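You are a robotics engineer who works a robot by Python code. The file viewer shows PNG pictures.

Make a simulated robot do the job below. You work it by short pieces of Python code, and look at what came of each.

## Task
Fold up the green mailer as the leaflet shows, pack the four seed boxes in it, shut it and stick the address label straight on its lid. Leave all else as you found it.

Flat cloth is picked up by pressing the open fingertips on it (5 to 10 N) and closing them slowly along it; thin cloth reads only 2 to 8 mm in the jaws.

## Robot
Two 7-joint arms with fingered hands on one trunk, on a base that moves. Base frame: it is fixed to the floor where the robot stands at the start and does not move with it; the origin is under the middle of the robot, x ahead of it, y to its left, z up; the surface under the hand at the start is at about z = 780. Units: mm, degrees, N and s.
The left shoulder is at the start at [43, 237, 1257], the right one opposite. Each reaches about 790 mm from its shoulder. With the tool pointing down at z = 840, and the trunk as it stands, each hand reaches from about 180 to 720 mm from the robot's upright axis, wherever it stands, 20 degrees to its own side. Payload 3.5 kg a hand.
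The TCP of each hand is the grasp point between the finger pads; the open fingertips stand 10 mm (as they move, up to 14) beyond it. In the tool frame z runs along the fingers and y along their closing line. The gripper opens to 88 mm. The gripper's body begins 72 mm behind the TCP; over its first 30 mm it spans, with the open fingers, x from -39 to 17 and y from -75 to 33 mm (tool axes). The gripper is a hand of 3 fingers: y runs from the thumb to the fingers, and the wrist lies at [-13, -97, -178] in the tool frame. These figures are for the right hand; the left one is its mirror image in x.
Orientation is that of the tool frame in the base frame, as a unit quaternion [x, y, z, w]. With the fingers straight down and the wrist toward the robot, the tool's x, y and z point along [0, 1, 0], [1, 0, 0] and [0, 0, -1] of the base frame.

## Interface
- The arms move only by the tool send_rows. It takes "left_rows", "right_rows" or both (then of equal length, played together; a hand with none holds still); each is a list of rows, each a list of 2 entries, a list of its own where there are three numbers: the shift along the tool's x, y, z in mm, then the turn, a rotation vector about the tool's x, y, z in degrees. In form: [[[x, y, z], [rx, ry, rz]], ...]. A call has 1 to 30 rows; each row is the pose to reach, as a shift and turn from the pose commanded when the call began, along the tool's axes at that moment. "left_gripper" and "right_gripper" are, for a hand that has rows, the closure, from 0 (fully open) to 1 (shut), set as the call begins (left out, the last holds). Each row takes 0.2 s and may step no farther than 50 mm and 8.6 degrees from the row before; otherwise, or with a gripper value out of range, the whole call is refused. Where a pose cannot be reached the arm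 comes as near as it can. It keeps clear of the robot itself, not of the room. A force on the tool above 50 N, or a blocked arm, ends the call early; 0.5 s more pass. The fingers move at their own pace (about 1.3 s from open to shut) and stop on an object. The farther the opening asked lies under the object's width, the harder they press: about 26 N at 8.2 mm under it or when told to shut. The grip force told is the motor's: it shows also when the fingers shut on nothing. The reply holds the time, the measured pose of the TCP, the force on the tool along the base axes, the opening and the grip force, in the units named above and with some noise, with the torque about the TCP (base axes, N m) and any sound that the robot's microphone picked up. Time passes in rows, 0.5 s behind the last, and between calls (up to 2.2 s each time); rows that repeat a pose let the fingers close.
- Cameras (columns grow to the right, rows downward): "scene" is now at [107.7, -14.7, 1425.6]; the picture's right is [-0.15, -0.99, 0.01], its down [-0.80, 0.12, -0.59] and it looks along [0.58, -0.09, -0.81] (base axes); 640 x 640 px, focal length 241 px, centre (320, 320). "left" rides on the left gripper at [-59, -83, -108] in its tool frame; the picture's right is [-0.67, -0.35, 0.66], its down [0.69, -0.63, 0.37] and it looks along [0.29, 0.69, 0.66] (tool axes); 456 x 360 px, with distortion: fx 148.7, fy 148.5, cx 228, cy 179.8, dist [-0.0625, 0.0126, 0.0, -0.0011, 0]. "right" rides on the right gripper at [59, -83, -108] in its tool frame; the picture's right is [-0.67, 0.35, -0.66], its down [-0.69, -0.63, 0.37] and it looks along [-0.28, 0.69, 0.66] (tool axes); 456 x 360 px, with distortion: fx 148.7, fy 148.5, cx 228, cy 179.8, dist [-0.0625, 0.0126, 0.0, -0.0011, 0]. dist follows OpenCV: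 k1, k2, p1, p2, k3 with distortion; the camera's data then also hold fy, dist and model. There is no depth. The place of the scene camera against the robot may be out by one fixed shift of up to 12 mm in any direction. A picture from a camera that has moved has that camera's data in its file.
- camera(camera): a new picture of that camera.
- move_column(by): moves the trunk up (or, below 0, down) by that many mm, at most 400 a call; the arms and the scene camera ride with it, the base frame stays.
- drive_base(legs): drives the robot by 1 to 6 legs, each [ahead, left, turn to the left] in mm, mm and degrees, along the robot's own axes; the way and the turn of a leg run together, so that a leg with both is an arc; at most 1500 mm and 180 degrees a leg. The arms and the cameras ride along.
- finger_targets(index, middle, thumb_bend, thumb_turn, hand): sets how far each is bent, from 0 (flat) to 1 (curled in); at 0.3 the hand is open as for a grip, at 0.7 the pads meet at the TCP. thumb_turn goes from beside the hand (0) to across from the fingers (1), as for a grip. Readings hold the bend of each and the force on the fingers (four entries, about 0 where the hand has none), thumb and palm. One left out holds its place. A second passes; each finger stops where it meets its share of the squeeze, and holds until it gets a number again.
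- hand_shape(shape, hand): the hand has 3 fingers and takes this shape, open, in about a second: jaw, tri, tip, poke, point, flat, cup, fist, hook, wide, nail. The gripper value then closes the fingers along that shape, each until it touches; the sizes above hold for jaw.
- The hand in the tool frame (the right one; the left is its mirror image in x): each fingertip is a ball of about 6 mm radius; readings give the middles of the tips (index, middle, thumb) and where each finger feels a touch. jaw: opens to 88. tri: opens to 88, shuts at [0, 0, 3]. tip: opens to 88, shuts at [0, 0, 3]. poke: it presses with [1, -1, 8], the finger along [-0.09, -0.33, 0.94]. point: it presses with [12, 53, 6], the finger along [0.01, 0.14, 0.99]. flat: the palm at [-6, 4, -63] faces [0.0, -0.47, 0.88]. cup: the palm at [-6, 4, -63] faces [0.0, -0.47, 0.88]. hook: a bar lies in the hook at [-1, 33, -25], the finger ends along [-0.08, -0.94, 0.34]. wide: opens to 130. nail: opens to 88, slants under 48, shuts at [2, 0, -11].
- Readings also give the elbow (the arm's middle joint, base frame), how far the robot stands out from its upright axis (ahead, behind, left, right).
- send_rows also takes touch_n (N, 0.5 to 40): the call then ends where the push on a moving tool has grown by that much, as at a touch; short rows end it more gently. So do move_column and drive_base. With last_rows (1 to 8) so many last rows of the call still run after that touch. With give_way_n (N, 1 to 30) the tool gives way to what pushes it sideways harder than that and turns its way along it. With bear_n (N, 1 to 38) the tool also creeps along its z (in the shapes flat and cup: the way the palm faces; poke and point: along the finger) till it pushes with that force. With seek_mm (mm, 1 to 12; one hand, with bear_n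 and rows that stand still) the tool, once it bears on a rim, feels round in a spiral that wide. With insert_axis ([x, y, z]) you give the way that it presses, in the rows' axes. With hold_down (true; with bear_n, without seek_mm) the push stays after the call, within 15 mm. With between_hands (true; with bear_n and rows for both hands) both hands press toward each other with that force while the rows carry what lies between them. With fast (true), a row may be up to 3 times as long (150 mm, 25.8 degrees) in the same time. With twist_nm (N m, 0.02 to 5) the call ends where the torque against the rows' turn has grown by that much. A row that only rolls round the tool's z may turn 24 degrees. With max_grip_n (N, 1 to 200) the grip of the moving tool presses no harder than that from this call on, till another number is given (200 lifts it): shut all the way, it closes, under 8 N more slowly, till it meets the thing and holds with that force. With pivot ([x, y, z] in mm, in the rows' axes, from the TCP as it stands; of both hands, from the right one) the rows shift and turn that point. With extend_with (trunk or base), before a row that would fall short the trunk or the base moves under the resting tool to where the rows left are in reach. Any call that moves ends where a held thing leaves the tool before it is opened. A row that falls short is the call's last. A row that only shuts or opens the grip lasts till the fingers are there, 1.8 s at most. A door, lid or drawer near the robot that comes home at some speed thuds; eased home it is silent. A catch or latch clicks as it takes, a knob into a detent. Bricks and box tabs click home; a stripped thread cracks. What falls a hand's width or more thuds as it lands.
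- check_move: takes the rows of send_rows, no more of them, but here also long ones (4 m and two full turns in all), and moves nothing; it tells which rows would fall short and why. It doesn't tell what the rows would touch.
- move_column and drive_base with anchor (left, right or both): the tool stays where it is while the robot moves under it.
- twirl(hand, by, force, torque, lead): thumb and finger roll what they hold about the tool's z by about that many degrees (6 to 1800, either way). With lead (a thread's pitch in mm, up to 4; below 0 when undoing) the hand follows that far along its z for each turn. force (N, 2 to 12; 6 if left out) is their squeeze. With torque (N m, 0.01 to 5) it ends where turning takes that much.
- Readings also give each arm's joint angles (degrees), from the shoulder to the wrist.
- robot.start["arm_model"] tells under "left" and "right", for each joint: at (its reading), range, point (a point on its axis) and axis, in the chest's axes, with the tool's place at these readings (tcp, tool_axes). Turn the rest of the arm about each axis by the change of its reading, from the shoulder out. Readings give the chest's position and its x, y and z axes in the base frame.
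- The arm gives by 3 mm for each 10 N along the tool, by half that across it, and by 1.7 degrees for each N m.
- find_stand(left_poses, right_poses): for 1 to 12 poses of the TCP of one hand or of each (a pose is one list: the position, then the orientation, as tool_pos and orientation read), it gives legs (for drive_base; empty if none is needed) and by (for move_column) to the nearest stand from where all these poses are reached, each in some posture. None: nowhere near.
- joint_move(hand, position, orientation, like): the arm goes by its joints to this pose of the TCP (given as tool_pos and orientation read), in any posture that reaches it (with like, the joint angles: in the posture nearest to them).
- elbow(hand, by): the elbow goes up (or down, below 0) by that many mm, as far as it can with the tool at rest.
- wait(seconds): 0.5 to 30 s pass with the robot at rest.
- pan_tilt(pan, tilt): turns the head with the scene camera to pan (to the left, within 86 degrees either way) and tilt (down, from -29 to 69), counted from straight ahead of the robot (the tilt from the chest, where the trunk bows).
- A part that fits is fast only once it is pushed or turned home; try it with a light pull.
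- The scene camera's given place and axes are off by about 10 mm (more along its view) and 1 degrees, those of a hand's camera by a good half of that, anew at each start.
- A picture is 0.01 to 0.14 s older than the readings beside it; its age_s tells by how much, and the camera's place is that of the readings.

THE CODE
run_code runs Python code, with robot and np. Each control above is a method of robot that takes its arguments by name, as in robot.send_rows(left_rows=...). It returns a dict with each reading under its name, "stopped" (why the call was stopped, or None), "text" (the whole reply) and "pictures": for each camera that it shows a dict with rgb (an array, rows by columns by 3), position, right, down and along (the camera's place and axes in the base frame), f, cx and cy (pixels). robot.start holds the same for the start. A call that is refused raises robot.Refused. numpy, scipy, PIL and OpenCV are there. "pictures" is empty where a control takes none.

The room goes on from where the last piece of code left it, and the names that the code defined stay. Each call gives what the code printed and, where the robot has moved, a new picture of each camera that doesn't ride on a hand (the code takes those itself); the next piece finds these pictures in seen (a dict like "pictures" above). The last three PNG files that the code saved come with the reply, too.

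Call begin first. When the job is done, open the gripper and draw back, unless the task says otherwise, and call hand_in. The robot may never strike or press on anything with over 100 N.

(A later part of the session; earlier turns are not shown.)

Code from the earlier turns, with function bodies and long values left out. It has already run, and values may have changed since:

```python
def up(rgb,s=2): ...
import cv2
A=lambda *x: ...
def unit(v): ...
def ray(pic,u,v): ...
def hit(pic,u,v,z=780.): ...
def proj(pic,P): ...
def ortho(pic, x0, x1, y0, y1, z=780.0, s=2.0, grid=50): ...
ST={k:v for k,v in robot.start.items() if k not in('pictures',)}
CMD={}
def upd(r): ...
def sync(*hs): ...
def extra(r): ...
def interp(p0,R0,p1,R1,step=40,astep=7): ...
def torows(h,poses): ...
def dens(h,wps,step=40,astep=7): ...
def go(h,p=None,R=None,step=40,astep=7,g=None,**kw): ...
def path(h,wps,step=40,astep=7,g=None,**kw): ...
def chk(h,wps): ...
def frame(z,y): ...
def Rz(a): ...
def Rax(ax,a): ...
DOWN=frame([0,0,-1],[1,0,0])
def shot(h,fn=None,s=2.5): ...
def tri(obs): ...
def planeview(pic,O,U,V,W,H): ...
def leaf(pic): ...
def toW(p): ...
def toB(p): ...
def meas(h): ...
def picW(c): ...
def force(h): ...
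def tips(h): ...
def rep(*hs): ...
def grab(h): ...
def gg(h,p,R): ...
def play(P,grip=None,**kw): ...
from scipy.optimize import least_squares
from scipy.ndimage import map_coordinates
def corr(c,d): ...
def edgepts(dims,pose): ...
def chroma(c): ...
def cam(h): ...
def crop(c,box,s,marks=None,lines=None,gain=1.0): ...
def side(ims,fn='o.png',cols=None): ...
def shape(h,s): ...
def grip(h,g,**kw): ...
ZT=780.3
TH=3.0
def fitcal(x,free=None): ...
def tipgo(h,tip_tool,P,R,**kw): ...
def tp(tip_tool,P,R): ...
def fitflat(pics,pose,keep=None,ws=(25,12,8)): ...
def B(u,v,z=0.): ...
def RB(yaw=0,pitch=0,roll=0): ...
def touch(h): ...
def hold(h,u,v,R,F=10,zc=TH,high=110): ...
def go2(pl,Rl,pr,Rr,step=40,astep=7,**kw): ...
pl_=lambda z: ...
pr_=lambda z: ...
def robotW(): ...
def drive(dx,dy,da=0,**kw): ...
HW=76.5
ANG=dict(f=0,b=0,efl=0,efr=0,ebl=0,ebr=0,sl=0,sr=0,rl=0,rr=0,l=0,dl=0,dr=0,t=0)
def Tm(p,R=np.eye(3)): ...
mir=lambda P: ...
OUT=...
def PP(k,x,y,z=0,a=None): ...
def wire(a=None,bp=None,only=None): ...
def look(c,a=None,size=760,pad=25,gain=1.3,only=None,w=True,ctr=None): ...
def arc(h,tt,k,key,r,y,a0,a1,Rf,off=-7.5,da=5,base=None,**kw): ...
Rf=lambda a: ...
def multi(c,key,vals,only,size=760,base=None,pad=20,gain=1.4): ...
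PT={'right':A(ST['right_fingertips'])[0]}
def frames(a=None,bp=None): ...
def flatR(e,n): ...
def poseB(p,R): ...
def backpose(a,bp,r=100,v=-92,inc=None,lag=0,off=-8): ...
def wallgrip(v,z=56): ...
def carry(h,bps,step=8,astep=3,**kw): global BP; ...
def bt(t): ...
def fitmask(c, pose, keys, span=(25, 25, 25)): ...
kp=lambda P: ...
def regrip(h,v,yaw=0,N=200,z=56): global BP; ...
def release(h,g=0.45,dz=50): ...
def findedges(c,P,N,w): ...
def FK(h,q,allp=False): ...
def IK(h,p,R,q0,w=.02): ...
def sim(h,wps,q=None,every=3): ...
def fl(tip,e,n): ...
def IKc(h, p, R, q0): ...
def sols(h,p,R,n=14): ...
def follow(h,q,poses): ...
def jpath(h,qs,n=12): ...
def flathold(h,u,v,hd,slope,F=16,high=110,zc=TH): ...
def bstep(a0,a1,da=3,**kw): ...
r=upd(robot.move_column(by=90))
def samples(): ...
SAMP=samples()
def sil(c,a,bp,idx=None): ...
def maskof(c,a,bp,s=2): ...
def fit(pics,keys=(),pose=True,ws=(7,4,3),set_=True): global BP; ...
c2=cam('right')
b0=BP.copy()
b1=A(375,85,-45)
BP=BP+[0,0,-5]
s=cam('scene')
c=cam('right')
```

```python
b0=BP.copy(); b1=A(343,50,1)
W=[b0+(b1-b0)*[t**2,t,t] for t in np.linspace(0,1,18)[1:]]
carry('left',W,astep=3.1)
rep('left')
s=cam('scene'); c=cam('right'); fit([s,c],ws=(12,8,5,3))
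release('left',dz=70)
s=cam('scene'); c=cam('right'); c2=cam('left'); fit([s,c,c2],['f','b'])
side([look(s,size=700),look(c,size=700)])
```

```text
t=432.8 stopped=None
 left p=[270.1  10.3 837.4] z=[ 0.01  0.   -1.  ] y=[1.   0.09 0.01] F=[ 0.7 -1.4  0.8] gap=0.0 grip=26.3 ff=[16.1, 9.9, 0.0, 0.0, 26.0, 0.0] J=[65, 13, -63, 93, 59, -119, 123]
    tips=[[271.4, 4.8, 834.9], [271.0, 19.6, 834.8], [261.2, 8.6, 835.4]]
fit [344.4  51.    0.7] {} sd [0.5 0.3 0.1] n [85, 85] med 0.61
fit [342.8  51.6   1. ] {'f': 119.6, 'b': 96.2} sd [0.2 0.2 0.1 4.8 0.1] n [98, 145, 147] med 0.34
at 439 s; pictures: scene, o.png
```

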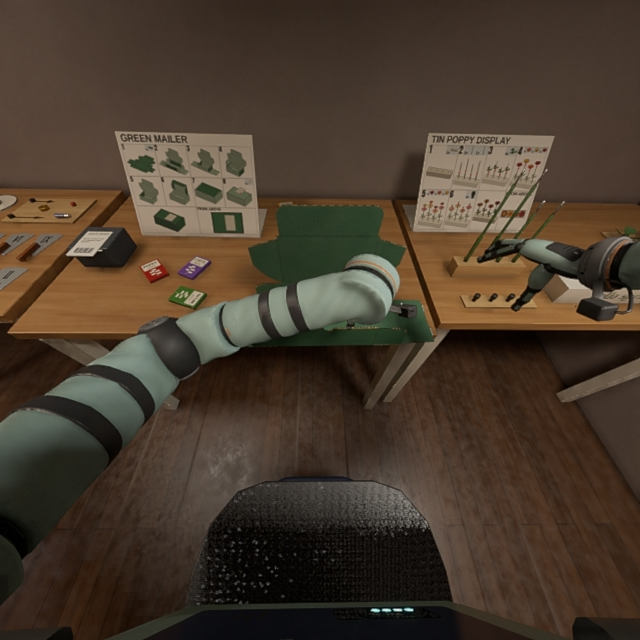

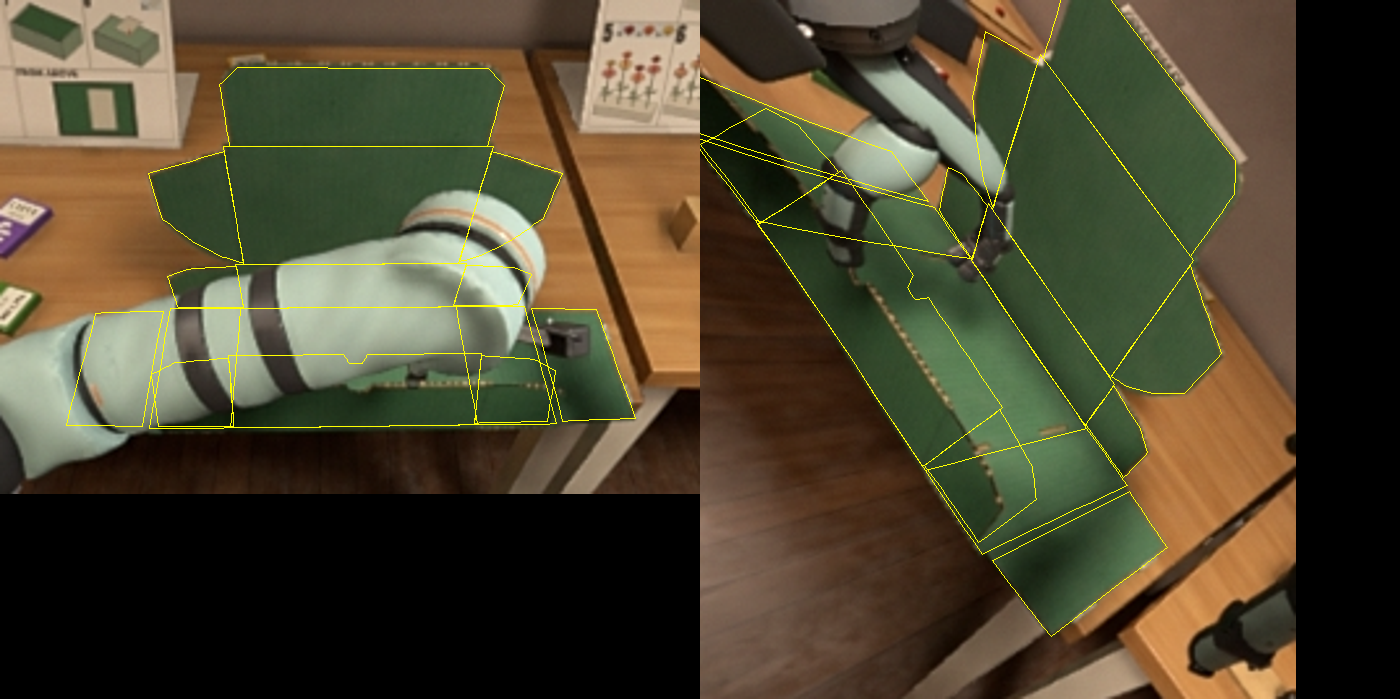

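```python
RIM={'f':('f',[(HW,-112),(HW,-15)],[(HW,15),(HW,112)]),
 'efl':('efl',[(3,73.8),(48,70.2)],[(52,69),(70,59.5)]),'efr':('efr',[(3,-73.8),(48,-70.2)],[(52,-69),(70,-59.5)]),
 'ebl':('ebl',[(3,-73.8),(48,-70.2)],[(52,-69),(70,-59.5)]),'ebr':('ebr',[(3,73.8),(48,70.2)],[(52,69),(70,59.5)]),
 'b':('t',[(70,-88),(70,88)]),'l':('t',[(70,-88),(70,88)]),'t':('t',[(70,-88),(70,88)]),
 'dl':('dl',[(67,-68),(67,-119)],[(65,-122),(3,-144)]),'dr':('dr',[(67,68),(67,119)],[(65,122),(3,144)]),
 'sl':('sl',[(3,77),(76,77)]),'sr':('sr',[(3,-77),(76,-77)])}
def rim(pics,key,lo,hi,set_=True):
    k,*segs=RIM[key]; pts=np.concatenate([np.linspace(a,b,30) for a,b in segs]); P=np.c_[pts,np.full(len(pts),-1.5),np.ones(len(pts))]
    vals=np.arange(lo,hi+.01,.5); res_=[]
    for c in pics:
        f=np.asarray(c['rgb'],float); g=(f[...,0]-f[...,1])/(f[...,0]+f[...,1]+20); g=cv2.GaussianBlur(g,(0,0),.6)-cv2.GaussianBlur(g,(0,0),2.5)
        sc_=[]
        for v in vals:
            uv=proj(c,(P@frames({key:v})[k].T)[:,:3]); sc_.append(map_coordinates(g,[uv[:,1]-.5,uv[:,0]-.5],order=1,cval=0).mean())
        sc_=np.array(sc_); res_.append(sc_)
    tot=np.sum(res_,0); best=vals[tot.argmax()]
    print('rim',key,best,[(float(vals[r.argmax()]),round(float(r.max()),3)) for r in res_])
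    if set_: ANG[key]=best
    return best
rim([s,c,c2],'f',75,110)
grip('left',0.5)
go('left',B(-20,60,130),RB(-70))
hold('left',5,48,RB(-80),F=16)
shape('right','point'); upd(robot.wait(seconds=.8))
RR=RB(10,0)
def pushback(a1):
    path('right',[tp(PT['right'],B(30,-70,130),RR),tp(PT['right'],B(45,-70,66),RR)],step=25)
    path('right',[tp(PT['right'],PP('b',63,-70,6,{'b':a}),RR) for a in np.linspace(100,a1,int((100-a1)/4)+1)],step=8)
    print(force('right').round(1),ST['right_finger forces'])
    s=cam('scene')
    path('right',[tp(PT['right'],PP('b',63,-70,6,{'b':a}),RR) for a in np.linspace(a1,108,int((108-a1)/5)+1)],step=8); sync('right')
    upd(robot.wait(seconds=1))
    return s
s0=pushback(65)
s=cam('scene'); c=cam('left'); c2=cam('right'); fit([s,c,c2],['b'],ws=(10,6,3))
rim([s,c,c2],'f',75,110)
```

```text
rim f 90.5 [(88.0, 0.039), (90.5, 0.063), (90.5, 0.057)]
   >> stopped in row 7 (left hand): the force on the tool changed by as much as was asked; the commanded pose now lies on the row's line, as far along as the tool got
   !! right off by 3.1 [-3.  -0.7 -0.4]
[-1.9 -0.8  0.3] [1.3, 0.0, 0.0, 0.0, 0.0, 0.1]
fit [342.5  51.9   1. ] {'b': 81.2} sd [0.1 0.3 0.1 0.2] n [83, 28, 55] med 0.5
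rim f 90.5 [(89.0, 0.073), (91.5, 0.026), (90.5, 0.028)]
at 461 s; pictures: scene
```

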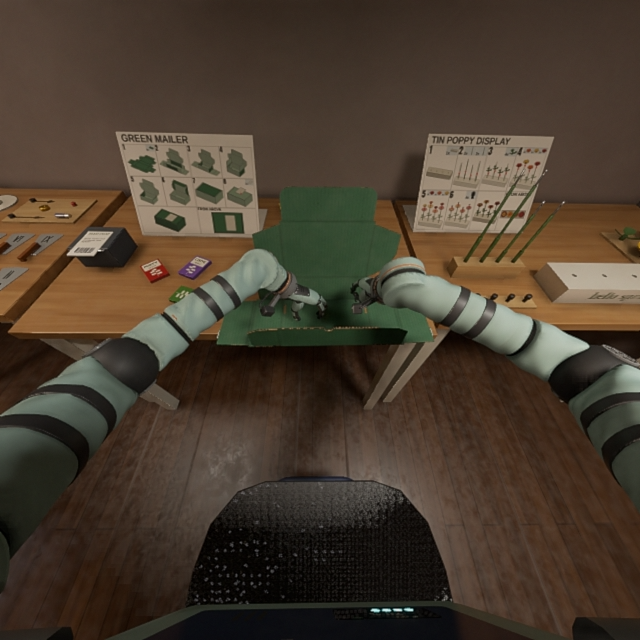

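```python
EY={'ebr':1,'ebl':-1,'efl':1,'efr':-1}
def ear(key,amax,a0=-10,rho=57,hz=52,back=55):
    h='right' if key[2]=='r' else 'left'; sg=1 if h=='right' else -1
    def Rf(a): return RB(sg*(65+10*np.clip(a/130,0,1)),25-10*np.clip(a/130,0,1)) if key[1]=='b' else RB(sg*(35+35*np.clip(a/130,0,1)),10)
    def ps(a,dz=0,r=rho): return tp(PT[h],PP(key,r,EY[key]*hz,-9,{key:a})+[0,0,dz],Rf(a))
    if key[1]=='b' and a0<30:
        st=ps(a0); o=B(0,-sg*45,0)-B(0,0,0)
        path(h,[(st[0]+o+[-70,0,40],st[1]),(st[0]+o+[0,0,10],st[1])],step=25)
        r=path(h,[st],step=8,touch_n=2.5)
    else:
        path(h,[ps(a0,55)],step=30); r=path(h,[ps(a0)],step=10,touch_n=2.5)
    if r.get('bad'): return r
    for a1 in([45,90,amax] if a0<30 else [amax]):
        r=path(h,[ps(a) for a in np.linspace(a0,a1,int(np.ceil((a1-a0)/5))+1)[1:]]); a0=a1
        print(key,a1,force(h).round(1),ST[h+'_finger forces'],touch(h)[0] and touch(h)[0][1])
        if r.get('bad'): return r
    path(h,[ps(a) for a in np.linspace(amax,back,13)[1:]]); sync(h)
    p,R=CMD[h]; go(h,p+B(-25 if key[1]=='b' else 0,-sg*15,60)-B(0,0,0),step=20)
    ANG[key]=85
go('right',B(-20,-130,140),RB(50,10))
ear('ebr',130)
s=cam('scene'); c=cam('right'); c2=cam('left'); fit([s,c,c2],['b'],ws=(10,6,3)); rim([s,c,c2],'ebr',50,120)
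side([look(s,size=700),look(c,size=700,only=['ebr','b','base','sr'])])
```

```text
>> right hand out of reach, approached as far as the arm can: row 11 (row 11: the arm is stretched; short by 13.0 mm and 0.0 degrees)
ebr 45 [ 3.9 -3.3  1.2] [4.4, 0.0, 0.1, 0.0, 0.0, 0.1] [392.6, -112.7, 840.3]
   !! right off by 3.2 [ 1.2 -2.9 -0.4]
ebr 90 [ 4.9 -8.6  2.2] [9.4, 0.0, 0.1, 0.0, 0.1, 0.0] [374.3, -71.8, 840.7]
   !! right off by 3.3 [ 0.2 -1.5 -2.9]
ebr 130 [ 0.5 -6.8 -1.8] [7.7, 0.0, 0.0, 0.0, 0.0, 0.0] [377.1, -28.8, 839.0]
fit [343.7  93.3  -4.8] {'b': 97.0} sd [1.8 0.8 0.4 0.3] n [54, 22, 8] med 0.59
rim ebr 102.0 [(74.0, 0.003), (74.0, 0.002), (111.0, 0.001)]
at 479 s; pictures: scene, o.png
```

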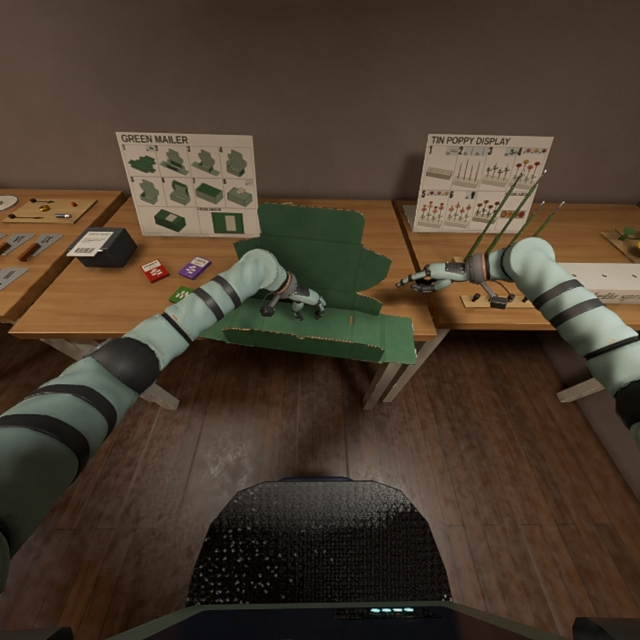

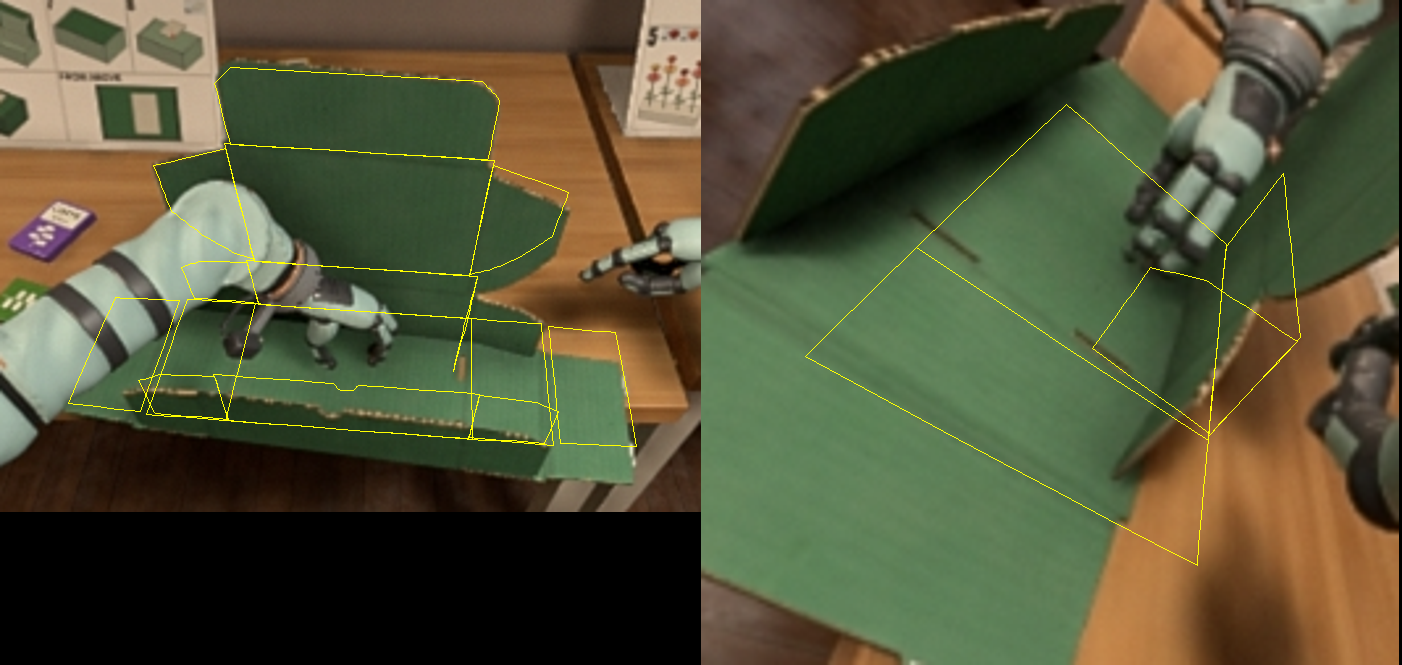

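```python
ANG.update(ebr=22,b=92,f=90.5); BP=A(318,93,-5.)
fit([s,c,c2],['b','ebr'],ws=(12,8,5,3)); rim([s,c,c2],'ebr',0,60); rim([s,c,c2],'f',75,110)
rep()
side([look(s,size=700),ortho(s,150,650,-250,550,z=ZT+2,s=1.)])
```

```text
fit [325.  101.4  -9.2] {'b': 93.9, 'ebr': 11.7} sd [0.4 0.4 0.1 0.1 0.7] n [81, 91, 40] med 0.53
rim ebr 8.5 [(6.0, 0.056), (8.5, 0.045), (15.5, 0.006)]
rim f 85.5 [(86.0, 0.065), (85.0, 0.038), (96.0, 0.018)]
t=479.4 stopped=None
 left p=[346.7  99.7 792.9] z=[ 0.   -0.01 -1.  ] y=[ 0.2  -0.98  0.01] F=[ 1.2  1.7 17.2] gap=35.4 grip=1.0 ff=[6.0, 3.4, 0.0, 0.1, 8.1, 0.0] J=[59, 24, -44, 66, 96, -74, -24]
    tips=[[346.2, 76.9, 790.6], [360.0, 77.9, 790.1], [343.1, 118.7, 790.7]]
 right p=[ 359.1 -170.1  881.9] z=[ 0.12  0.33 -0.94] y=[0.31 0.88 0.35] F=[-0.8  0.   0.3] gap=0.0 grip=0.1 ff=[0.0, 0.0, 0.0, 0.0, 0.0, 0.0] J=[46, 53, -27, 74, 132, -74, -45]
    tips=[[365.3, -120.6, 900.5], [358.6, -193.9, 925.0], [351.2, -149.8, 911.8]]
at 479 s; pictures: o.png
```

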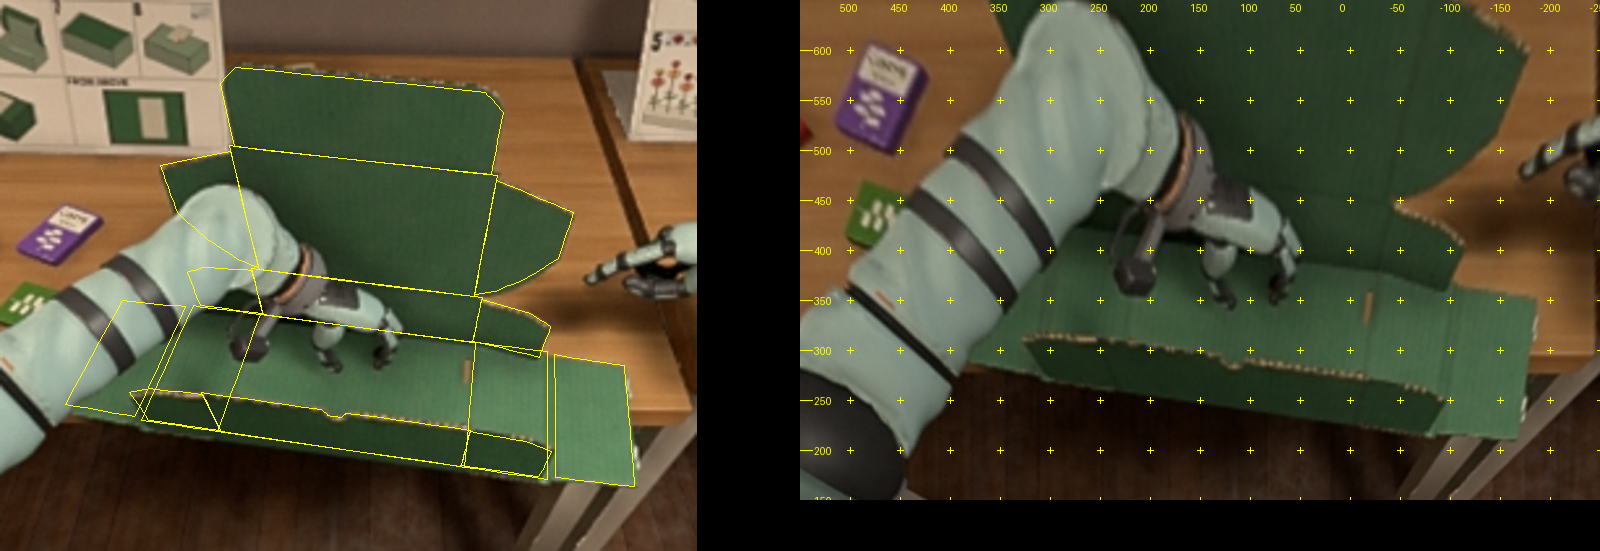

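```python
sync()
go('left',CMD['left'][0]+[-8,0,125],step=15); sync()
go('right',[300,-220,960],RB(40,0))
s=cam('scene'); c=cam('left'); c2=cam('right'); ANG['f']=88; fit([s,c,c2],['b']); rim([s,c,c2],'f',75,110)
go('left',B(-80,30,135),RB(-10),g=0.45)
regrip('left',32,z=58)
b0=BP.copy(); b1=A(395,45,1)
carry('left',[b0+(b1-b0)*t for t in np.linspace(0,1,14)[1:]])
release('left',dz=75)
go('left',[330,250,960],RB(-40))
drive(110,-30)
upd(robot.pan_tilt(pan=0,tilt=50))
s=cam('scene'); c=cam('left'); c2=cam('right'); fit([s,c,c2],['b'],ws=(10,6,3)); rim([s,c,c2],'f',75,110)
side([look(s,size=700),look(c2,size=700)])
```

```text
>> stopped in row 3 (left hand): the held thing left the tool; the commanded pose is now the measured one
   !! right off by 3.6 [-1.   0.9  3.3]
fit [325.4 100.9  -9.2] {'b': 93.6} sd [0.4 0.4 0.1 0.1] n [76, 37, 44] med 0.57
rim f 86.5 [(85.5, 0.065), (96.0, 0.019), (87.5, 0.016)]
robot (array([-106.2,   44.4]), 0.2)
fit [386.8  47.2   4.1] {'b': 81.1} sd [0.1 0.2 0.  0.1] n [205, 92, 116] med 0.36
rim f 92.0 [(90.5, 0.066), (92.0, 0.048), (92.5, 0.048)]
at 508 s; pictures: scene, o.png
```

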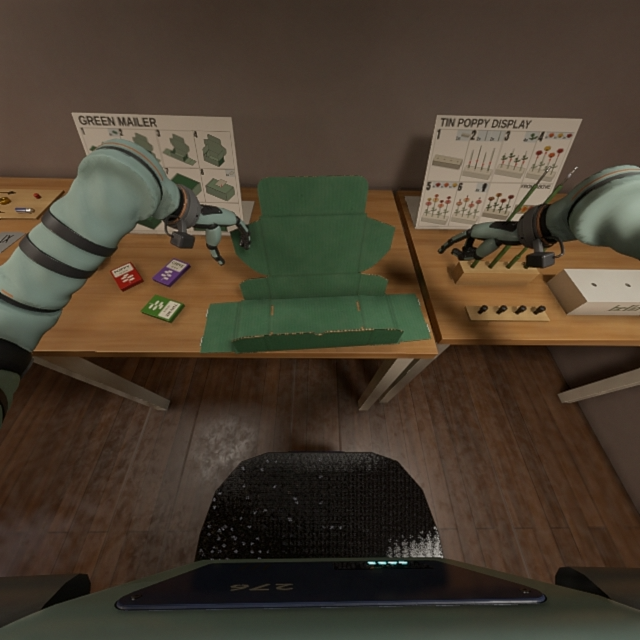

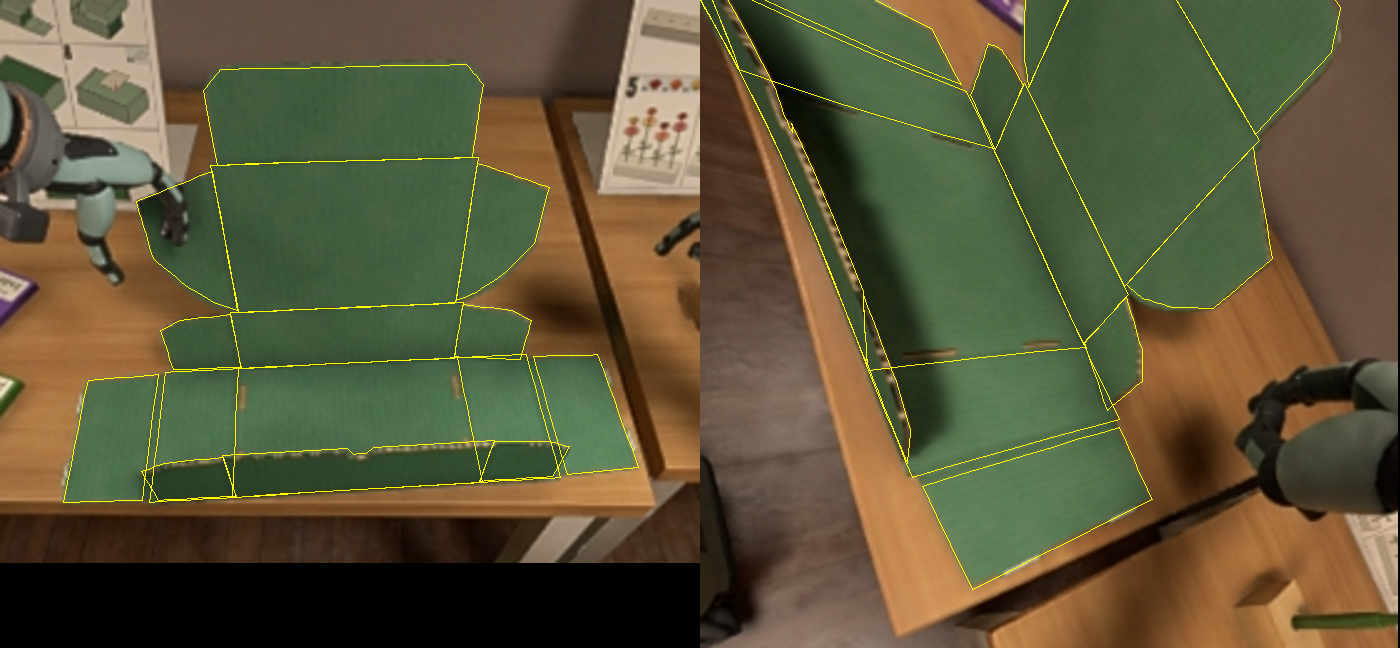

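```python
_play2=play
class Halt(Exception): pass
def play(P,grip=None,**kw):
    r=_play2(P,grip,**kw)
    if r.get('bad') and 'touch_n' not in kw:
        if r['stopped'] and 'left the tool' in r['stopped']:
            return play({h:dens(h,[v[-1]],20,6) for h,v in P.items()},None,**kw)
        raise Halt(r['stopped'] or 'out of reach')
    return r
grip('left',1.0,max_grip_n=5)
Rprop=RB(-12,-4)
go('left',B(-10,-10,140),Rprop)
path('left',[(B(30,-28,120),Rprop),(B(32,-28,30),Rprop),(B(44,-28,19),Rprop)],step=15)
go('left',B(44,-28,6),Rprop,step=2,touch_n=2.5)
play({'left':[CMD['left']]*8},bear_n=20,hold_down=True)
s=cam('scene'); c2=cam('right'); fit([s,c2],['b'])
def earpose(key,a,rho,hz,dz=0):
    h='right' if key[2]=='r' else 'left'; sg=1 if h=='right' else -1; t=np.clip(a/130,0,1)
    R=RB(sg*(70+8*t),25-7*t) if key[1]=='b' else RB(sg*(25+50*t),22)
    return tp(PT[h],PP(key,rho,EY[key]*hz,-9,{key:a})+[0,0,dz],R)
def earpush(key,a0,a1,rho=61,hz=40,lim=4):
    h='right' if key[2]=='r' else 'left'
    r=path(h,[earpose(key,a,rho,hz) for a in np.linspace(a0,a1,int(np.ceil(abs(a1-a0)/4))+1)[1:]],touch_n=lim)
    print(key,a1,force(h).round(1),ST[h+'_finger forces'],touch(h)[0] and touch(h)[0][1]); return r
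st=earpose('ebr',-10,61,40); o=B(0,-45,0)-B(0,0,0)
path('right',[(st[0]+o+[-70,0,50],st[1]),(st[0]+o+[0,0,10],st[1])],step=25)
r=path('right',[st],step=8,touch_n=2.5)
if not r.get('bad'): r=earpush('ebr',-10,30)
if not r.get('bad'): r=earpush('ebr',30,55)
s=cam('scene'); c2=cam('right'); ANG['ebr']=45; fit([s,c2],['b']); rim([s,c2],'ebr',0,80)
side([look(s,size=700),look(c2,size=700,only=['ebr','b','base','sr'])])
```

```text
>> stopped in row 5 (left hand): the force on the tool changed by as much as was asked; the commanded pose now lies on the row's line, as far along as the tool got
fit [387.4  47.7   4. ] {'b': 80.4} sd [0.2 0.3 0.1 0.1] n [186, 80] med 0.42
ebr 30 [ 0.8 -0.3  0.7] [0.8, 0.0, 0.1, 0.1, 0.0, 0.1] [453.8, -129.0, 840.7]
ebr 55 [ 1.1 -1.7 -0.6] [1.1, 0.0, 0.1, 0.0, 0.1, 0.0] [436.9, -102.8, 828.3]
fit [386.4  50.6   3.9] {'b': 79.5} sd [0.2 0.2 0.  0.1] n [166, 125] med 0.29
rim ebr 53.0 [(48.0, 0.05), (53.5, 0.03)]
at 529 s; pictures: scene, o.png
```

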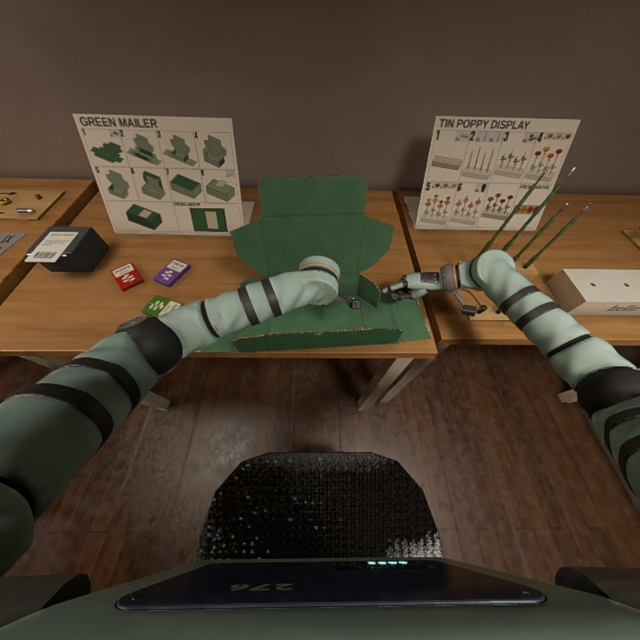

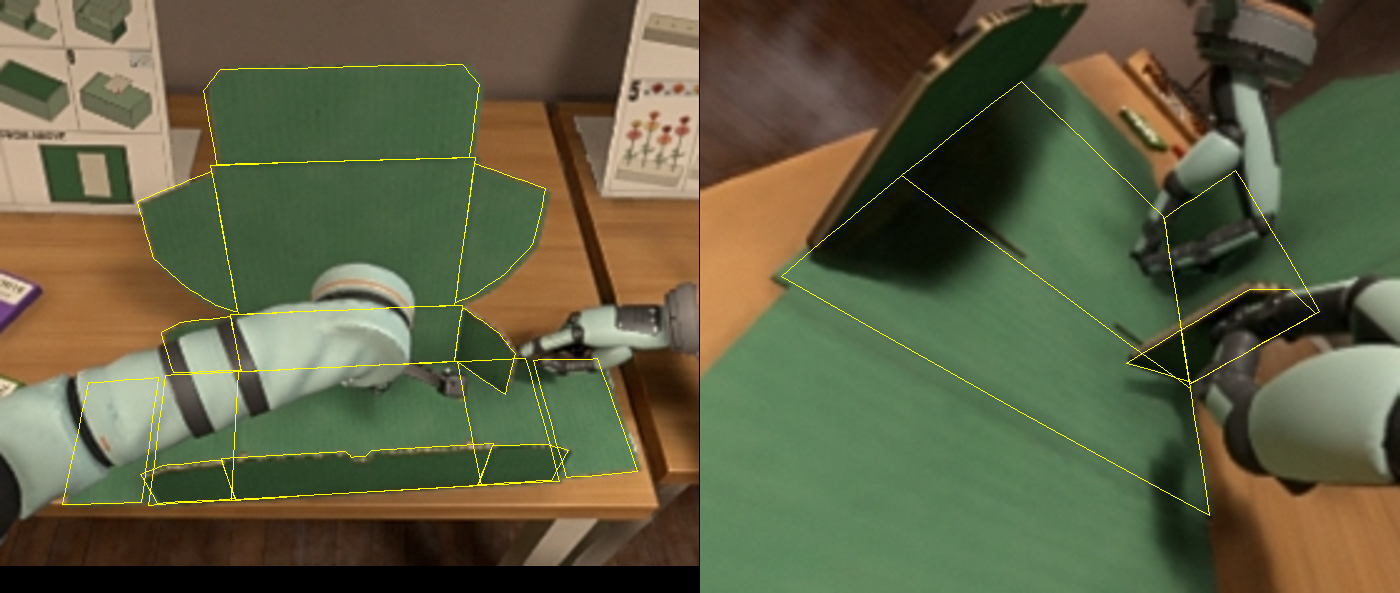

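```python
def earfin(key,a0,amax,rho=61,hz=40,back=60):
    h='right' if key[2]=='r' else 'left'; sg=1 if h=='right' else -1
    for a1 in(95,amax):
        if a1<=a0: continue
        r=earpush(key,a0,a1,rho,hz); a0=a1
        if r.get('bad'): return r
    c=cam(h); rim([c,cam('scene')],key,amax-25,amax+15)
    path(h,[earpose(key,a,rho,hz) for a in np.linspace(amax,back,15)[1:]]); sync(h)
    go(h,CMD[h][0]+B(-10 if key[1]=='b' else 0,-sg*12,80)-B(0,0,0),step=20)
    s=cam('scene'); c=cam(h); rim([s,c],key,60,115)
    side([look(s,size=600),look(c,size=600,only=[key,'base'])])
    return r
r=earfin('ebr',55,130)
```

```text
ebr 95 [-0.3 -0.1 -0.1] [0.7, 0.0, 0.0, 0.0, 0.0, 0.1] [416.9, -62.8, 830.1]
ebr 130 [ 0.3 -1.3  0.7] [1.0, 0.1, 0.0, 0.0, 0.0, 0.0] [428.8, -26.6, 829.8]
rim ebr 130.5 [(112.0, 0.008), (130.5, 0.066)]
rim ebr 85.5 [(79.5, 0.041), (87.0, 0.055)]
at 539 s; pictures: scene, o.png
```

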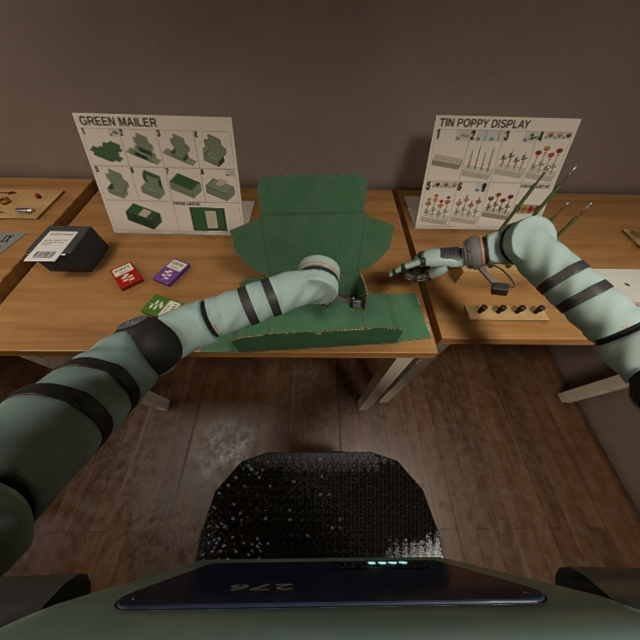

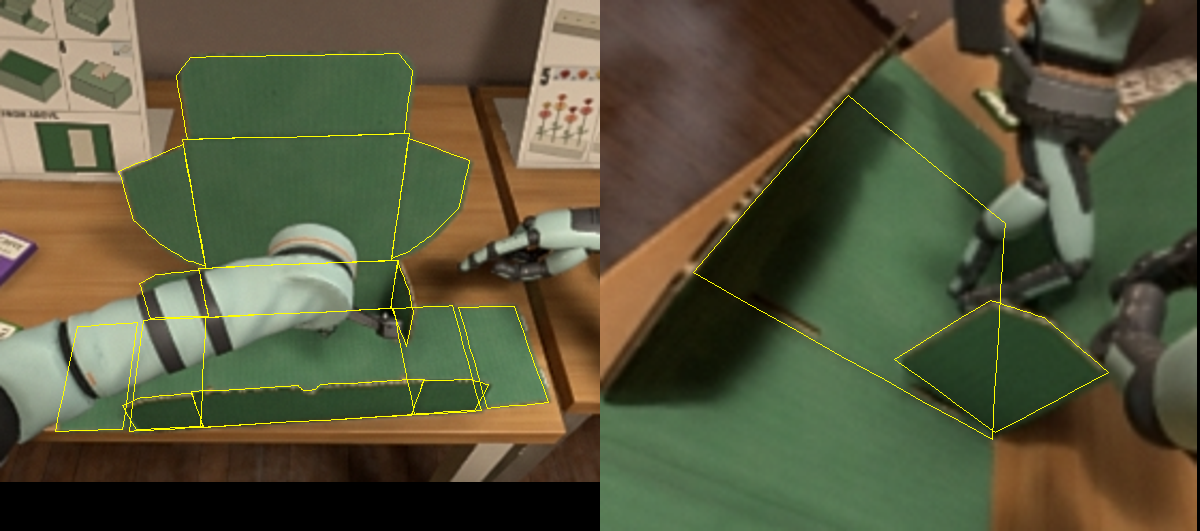

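```python
def unhold(h,dz=125,d=(0,0)):
    sync(h); go(h,CMD[h][0]+[d[0]*.3,d[1]*.3,14],step=7); sync(h)
    go(h,CMD[h][0]+[d[0]*.7,d[1]*.7,dz-14],step=20)
unhold('left',d=(-25,10))
go('left',B(0,20,135),RB(-70),g=0.5)
hold('left',0,22,RB(-75),F=18)
s=cam('scene'); c2=cam('right'); c=cam('left'); fit([s,c2,c],['b']); rim([s,c,c2],'f',75,110)
def frontear(key,hz=17):
    h='right' if key[2]=='r' else 'left'
    st=earpose(key,-14,61,hz)
    path(h,[(st[0]+[-10,0,125],st[1])],step=30)
    r=path(h,[(st[0]+[-10,0,15],st[1]),st],step=10,touch_n=2.5)
    if not r.get('bad'): r=earpush(key,-14,30,hz=hz)
    if not r.get('bad'): r=earpush(key,30,55,hz=hz)
    if not r.get('bad'): r=earfin(key,55,131,hz=hz)
    return r
r=frontear('efr')
```

```text
!! left off by 9.6 [ 0.9  0.8 -9.5]
   >> stopped in row 6 (left hand): the force on the tool changed by as much as was asked; the commanded pose now lies on the row's line, as far along as the tool got
fit [386.7  49.1   4.1] {'b': 78.9} sd [0.1 0.2 0.  0.1] n [184, 123, 29] med 0.45
rim f 89.5 [(90.5, 0.064), (89.0, 0.027), (90.0, 0.029)]
   >> right hand out of reach, approached as far as the arm can: row 7 (row 7: joint 4 at its end (1 is at the shoulder); short by 20.0 mm and 6.0 degrees)
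Traceback (most recent call last):
  File "code63", line 18, in <module>
    r=frontear('efr')
  File "code63", line 12, in frontear
    path(h,[(st[0]+[-10,0,125],st[1])],step=30)
    ~~~~^^^^^^^^^^^^^^^^^^^^^^^^^^^^^^^^^^^^^^^
  File "code3", line 56, in path
    return play({h:dens(h,wps,step,astep)},grip=None if g is None else {h:g},**kw)
  File "code61", line 9, in play
    raise Halt(r['stopped'] or 'out of reach')
Halt: out of reach
at 551 s; pictures: scene
```

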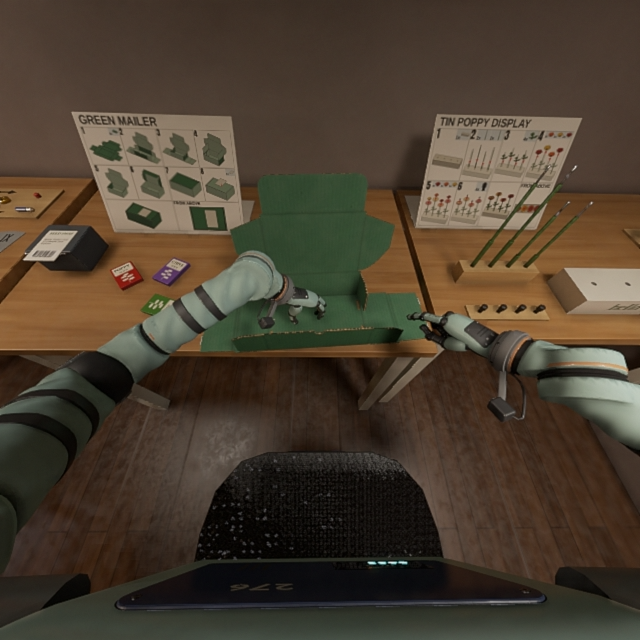

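```python
def earpose(key,a,rho,hz,dz=0):
    h='right' if key[2]=='r' else 'left'; sg=1 if h=='right' else -1; t=np.clip(a/130,0,1)
    R=RB(sg*(70+8*t),25-7*t) if key[1]=='b' else RB(sg*(48+30*t)-BP[2],18)
    return tp(PT[h],PP(key,rho,EY[key]*hz,-9,{key:a})+[0,0,dz],R)
def frontear(key,hz=17):
    h='right' if key[2]=='r' else 'left'
    st=earpose(key,-14,61,hz)
    path(h,[(st[0]+[-5,0,85],st[1])],step=30)
    r=path(h,[(st[0]+[-5,0,15],st[1]),st],step=10,touch_n=2.5)
    if not r.get('bad'): r=earpush(key,-14,30,hz=hz)
    if not r.get('bad'): r=earpush(key,30,55,hz=hz)
    if not r.get('bad'): r=earfin(key,55,131,hz=hz)
    return r
print(tips('right').round())
r=frontear('efr')
```

```text
[[ 306. -130.  922.]
 [ 258. -186.  945.]
 [ 278. -145.  933.]]
efr 30 [-0.3 -0.3 -1.6] [1.3, 0.0, 0.0, 0.0, 0.0, 0.0] [350.6, -126.0, 796.7]
efr 55 [-0.7 -0.4  0.8] [0.9, 0.0, 0.0, 0.0, 0.0, 0.1] [371.6, -108.7, 798.9]
efr 95 [ 0.4 -0.7  0.1] [0.8, 0.0, 0.1, 0.1, 0.0, 0.0] [376.6, -68.5, 798.2]
efr 131 [ 0.  -0.1 -0.5] [0.9, 0.0, 0.0, 0.1, 0.0, 0.0] [367.5, -30.8, 797.7]
rim efr 130.0 [(129.0, 0.007), (133.5, 0.039)]
rim efr 88.5 [(87.0, 0.057), (96.0, 0.028)]
at 570 s; pictures: scene, o.png
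```

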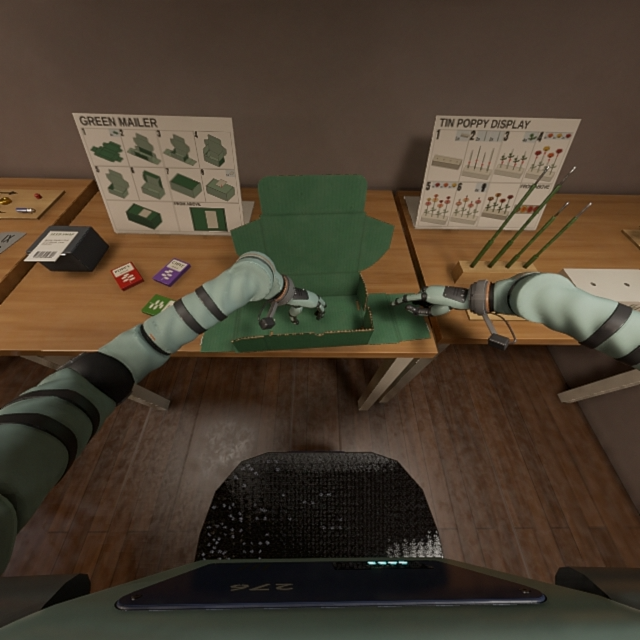

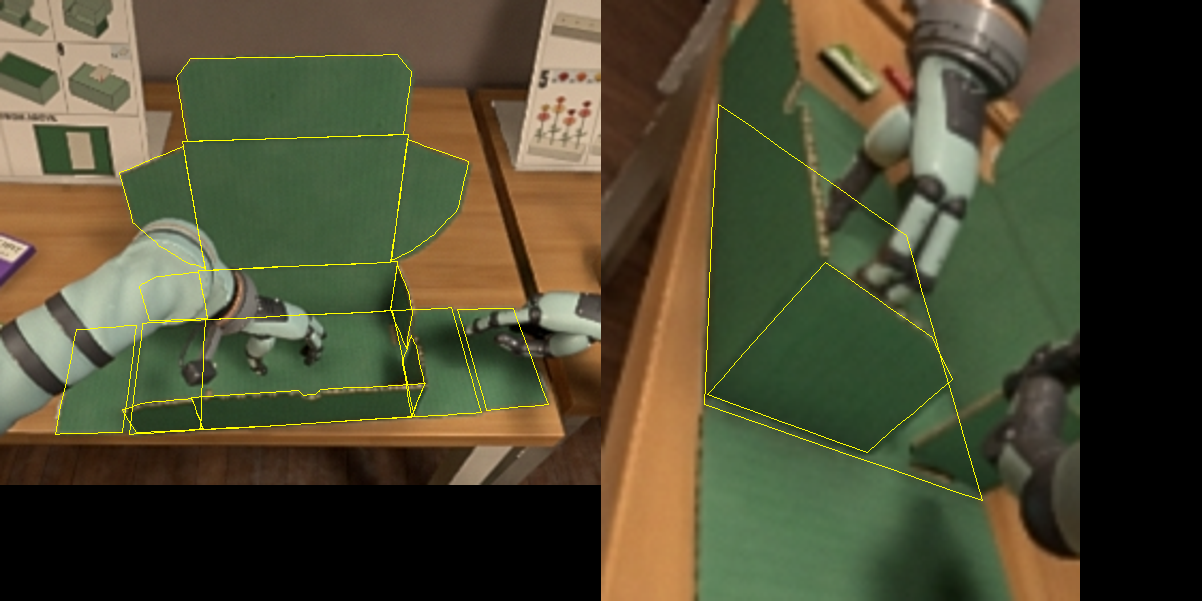

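```python
unhold('left')
go('left',B(-20,230,150),RB(-60,10))
shape('left','point')
go('right',B(-10,-190,150),RB(40,0))
shape('right','jaw'); grip('right',1.0,max_grip_n=5)
s=cam('scene'); c2=cam('right'); c=cam('left'); fit([s,c2,c],['b']); rim([s,c,c2],'f',75,110)
print(ST['left_fingertips'])
Rprop=RB(12,-4)
go('right',B(-10,10,140),Rprop)
path('right',[(B(30,28,120),Rprop),(B(32,28,30),Rprop),(B(41,28,19),Rprop)],step=15)
go('right',B(41,28,6),Rprop,step=2,touch_n=2.5)
play({'right':[CMD['right']]*8},bear_n=20,hold_down=True)
s=cam('scene'); c=cam('left'); fit([s,c],['b'])
st=earpose('ebl',-12,61,40); o=B(0,45,0)-B(0,0,0)
path('left',[(st[0]+o+[-70,0,50],st[1]),(st[0]+o+[0,0,10],st[1])],step=25)
r=path('left',[st],step=8,touch_n=2.5)
if not r.get('bad'): r=earpush('ebl',-12,30)
if not r.get('bad'): r=earpush('ebl',30,55)
if not r.get('bad'): r=earfin('ebl',55,131)
```

```text
!! left off by 8.5 [-1.5  1.1 -8.3]
fit [387.1  47.3   4.1] {'b': 79.3} sd [0.1 0.2 0.  0.1] n [196, 180, 157] med 0.41
rim f 89.5 [(88.0, 0.069), (90.5, 0.052), (89.5, 0.069)]
[[-12.0, 53.2, -0.4], [8.2, -5.7, -49.2], [-14.6, 26.2, -21.0]]
   >> stopped in row 6 (right hand): the force on the tool changed by as much as was asked; the commanded pose now lies on the row's line, as far along as the tool got
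fit [387.   47.5   4.1] {'b': 79.2} sd [0.2 0.2 0.1 0.1] n [178, 162] med 0.36
ebl 30 [0.2 0.2 0.3] [0.8, 0.0, 0.0, 0.0, 0.0, 0.0] [428.7, 230.7, 843.7]
ebl 55 [ 0.6  0.6 -1. ] [1.1, 0.1, 0.0, 0.0, 0.1, 0.0] [415.1, 204.3, 826.7]
ebl 95 [-0.1  1.1 -0.1] [0.7, 0.0, 0.0, 0.0, 0.0, 0.1] [401.9, 163.2, 833.0]
ebl 131 [-0.7  1.  -0.2] [1.0, 0.0, 0.0, 0.0, 0.1, 0.0] [416.8, 127.1, 830.6]
rim ebl 132.0 [(107.5, 0.007), (132.0, 0.029)]
rim ebl 87.5 [(84.5, 0.056), (92.0, 0.031)]
at 610 s; pictures: scene, o.png
```

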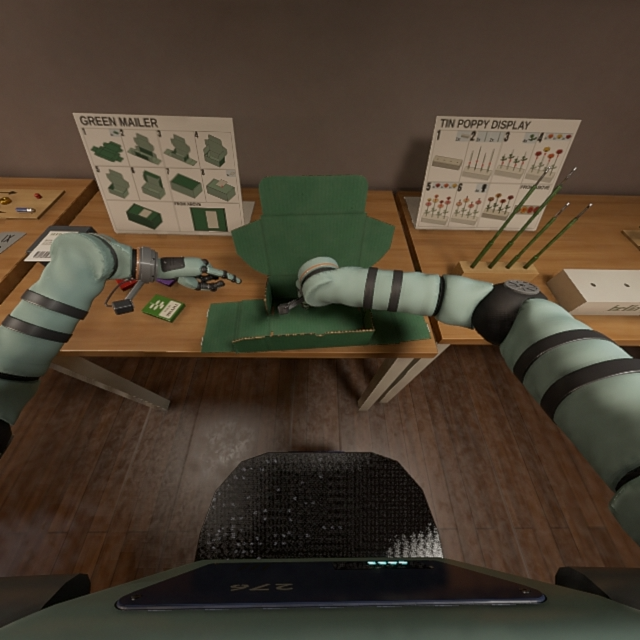

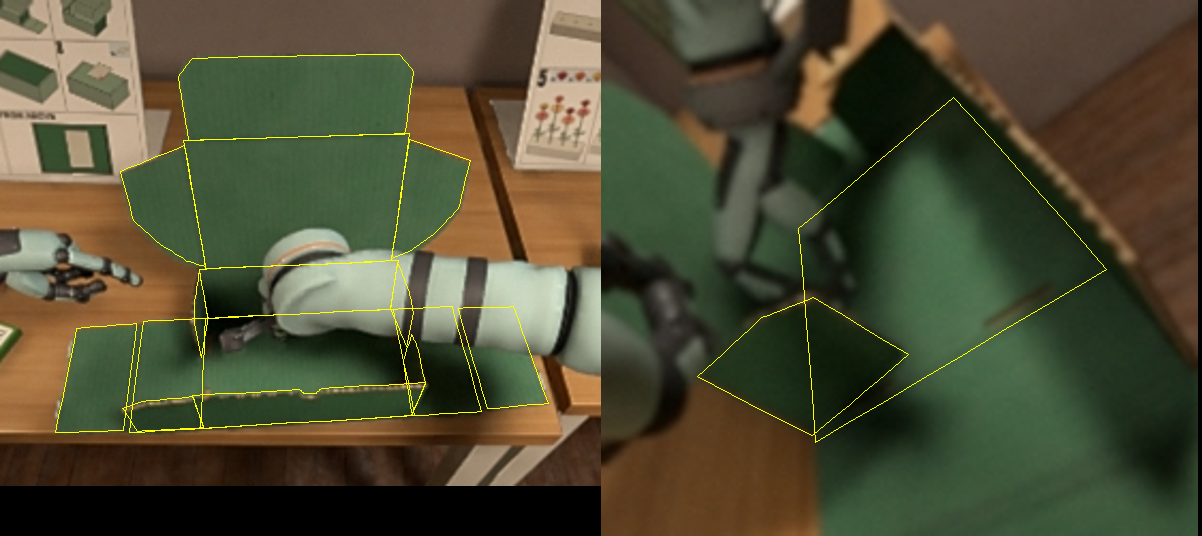

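```python
unhold('right',d=(-25,-10))
go('right',B(10,-20,140),RB(65),g=0.5)
go('left',CMD['left'][0]+[0,10,20])
drive(-55,0)
s=cam('scene'); c2=cam('right'); c=cam('left'); fit([s,c2,c],['b'])
hold('right',0,-15,RB(70),F=18,high=130)
r=frontear('efl')
```

```text
!! right off by 9.6 [-1.4  0.3 -9.5]
   !! right off by 3.1 [ 1.6 -2.  -1.7]
robot (array([-158.6,   42.8]), 0.0)
fit [387.6  47.1   4. ] {'b': 79.2} sd [0.2 0.2 0.1 0.1] n [187, 118, 174] med 0.39
   >> stopped in row 6 (right hand): the force on the tool changed by as much as was asked; the commanded pose now lies on the row's line, as far along as the tool got
   !! left off by 3.0 [-0.8 -2.5  1.5]
   !! left off by 3.2 [-2.1  1.7  1.7]
efl 30 [-1.6 -0.2  0.7] [1.2, 0.1, 0.1, 0.0, 0.0, 0.0] [325.2, 217.0, 798.0]
efl 55 [-1.   0.7 -0.2] [0.7, 0.0, 0.0, 0.0, 0.0, 0.0] [348.5, 202.3, 799.2]
efl 95 [0.2 0.3 0. ] [0.8, 0.1, 0.0, 0.0, 0.0, 0.0] [362.5, 161.4, 797.5]
efl 131 [-0.1  1.  -0.9] [0.9, 0.1, 0.1, 0.0, 0.0, 0.1] [356.0, 125.5, 799.6]
rim efl 130.5 [(124.5, 0.01), (131.5, 0.055)]
rim efl 85.5 [(84.5, 0.069), (87.5, 0.031)]
at 643 s; pictures: scene, o.png
```

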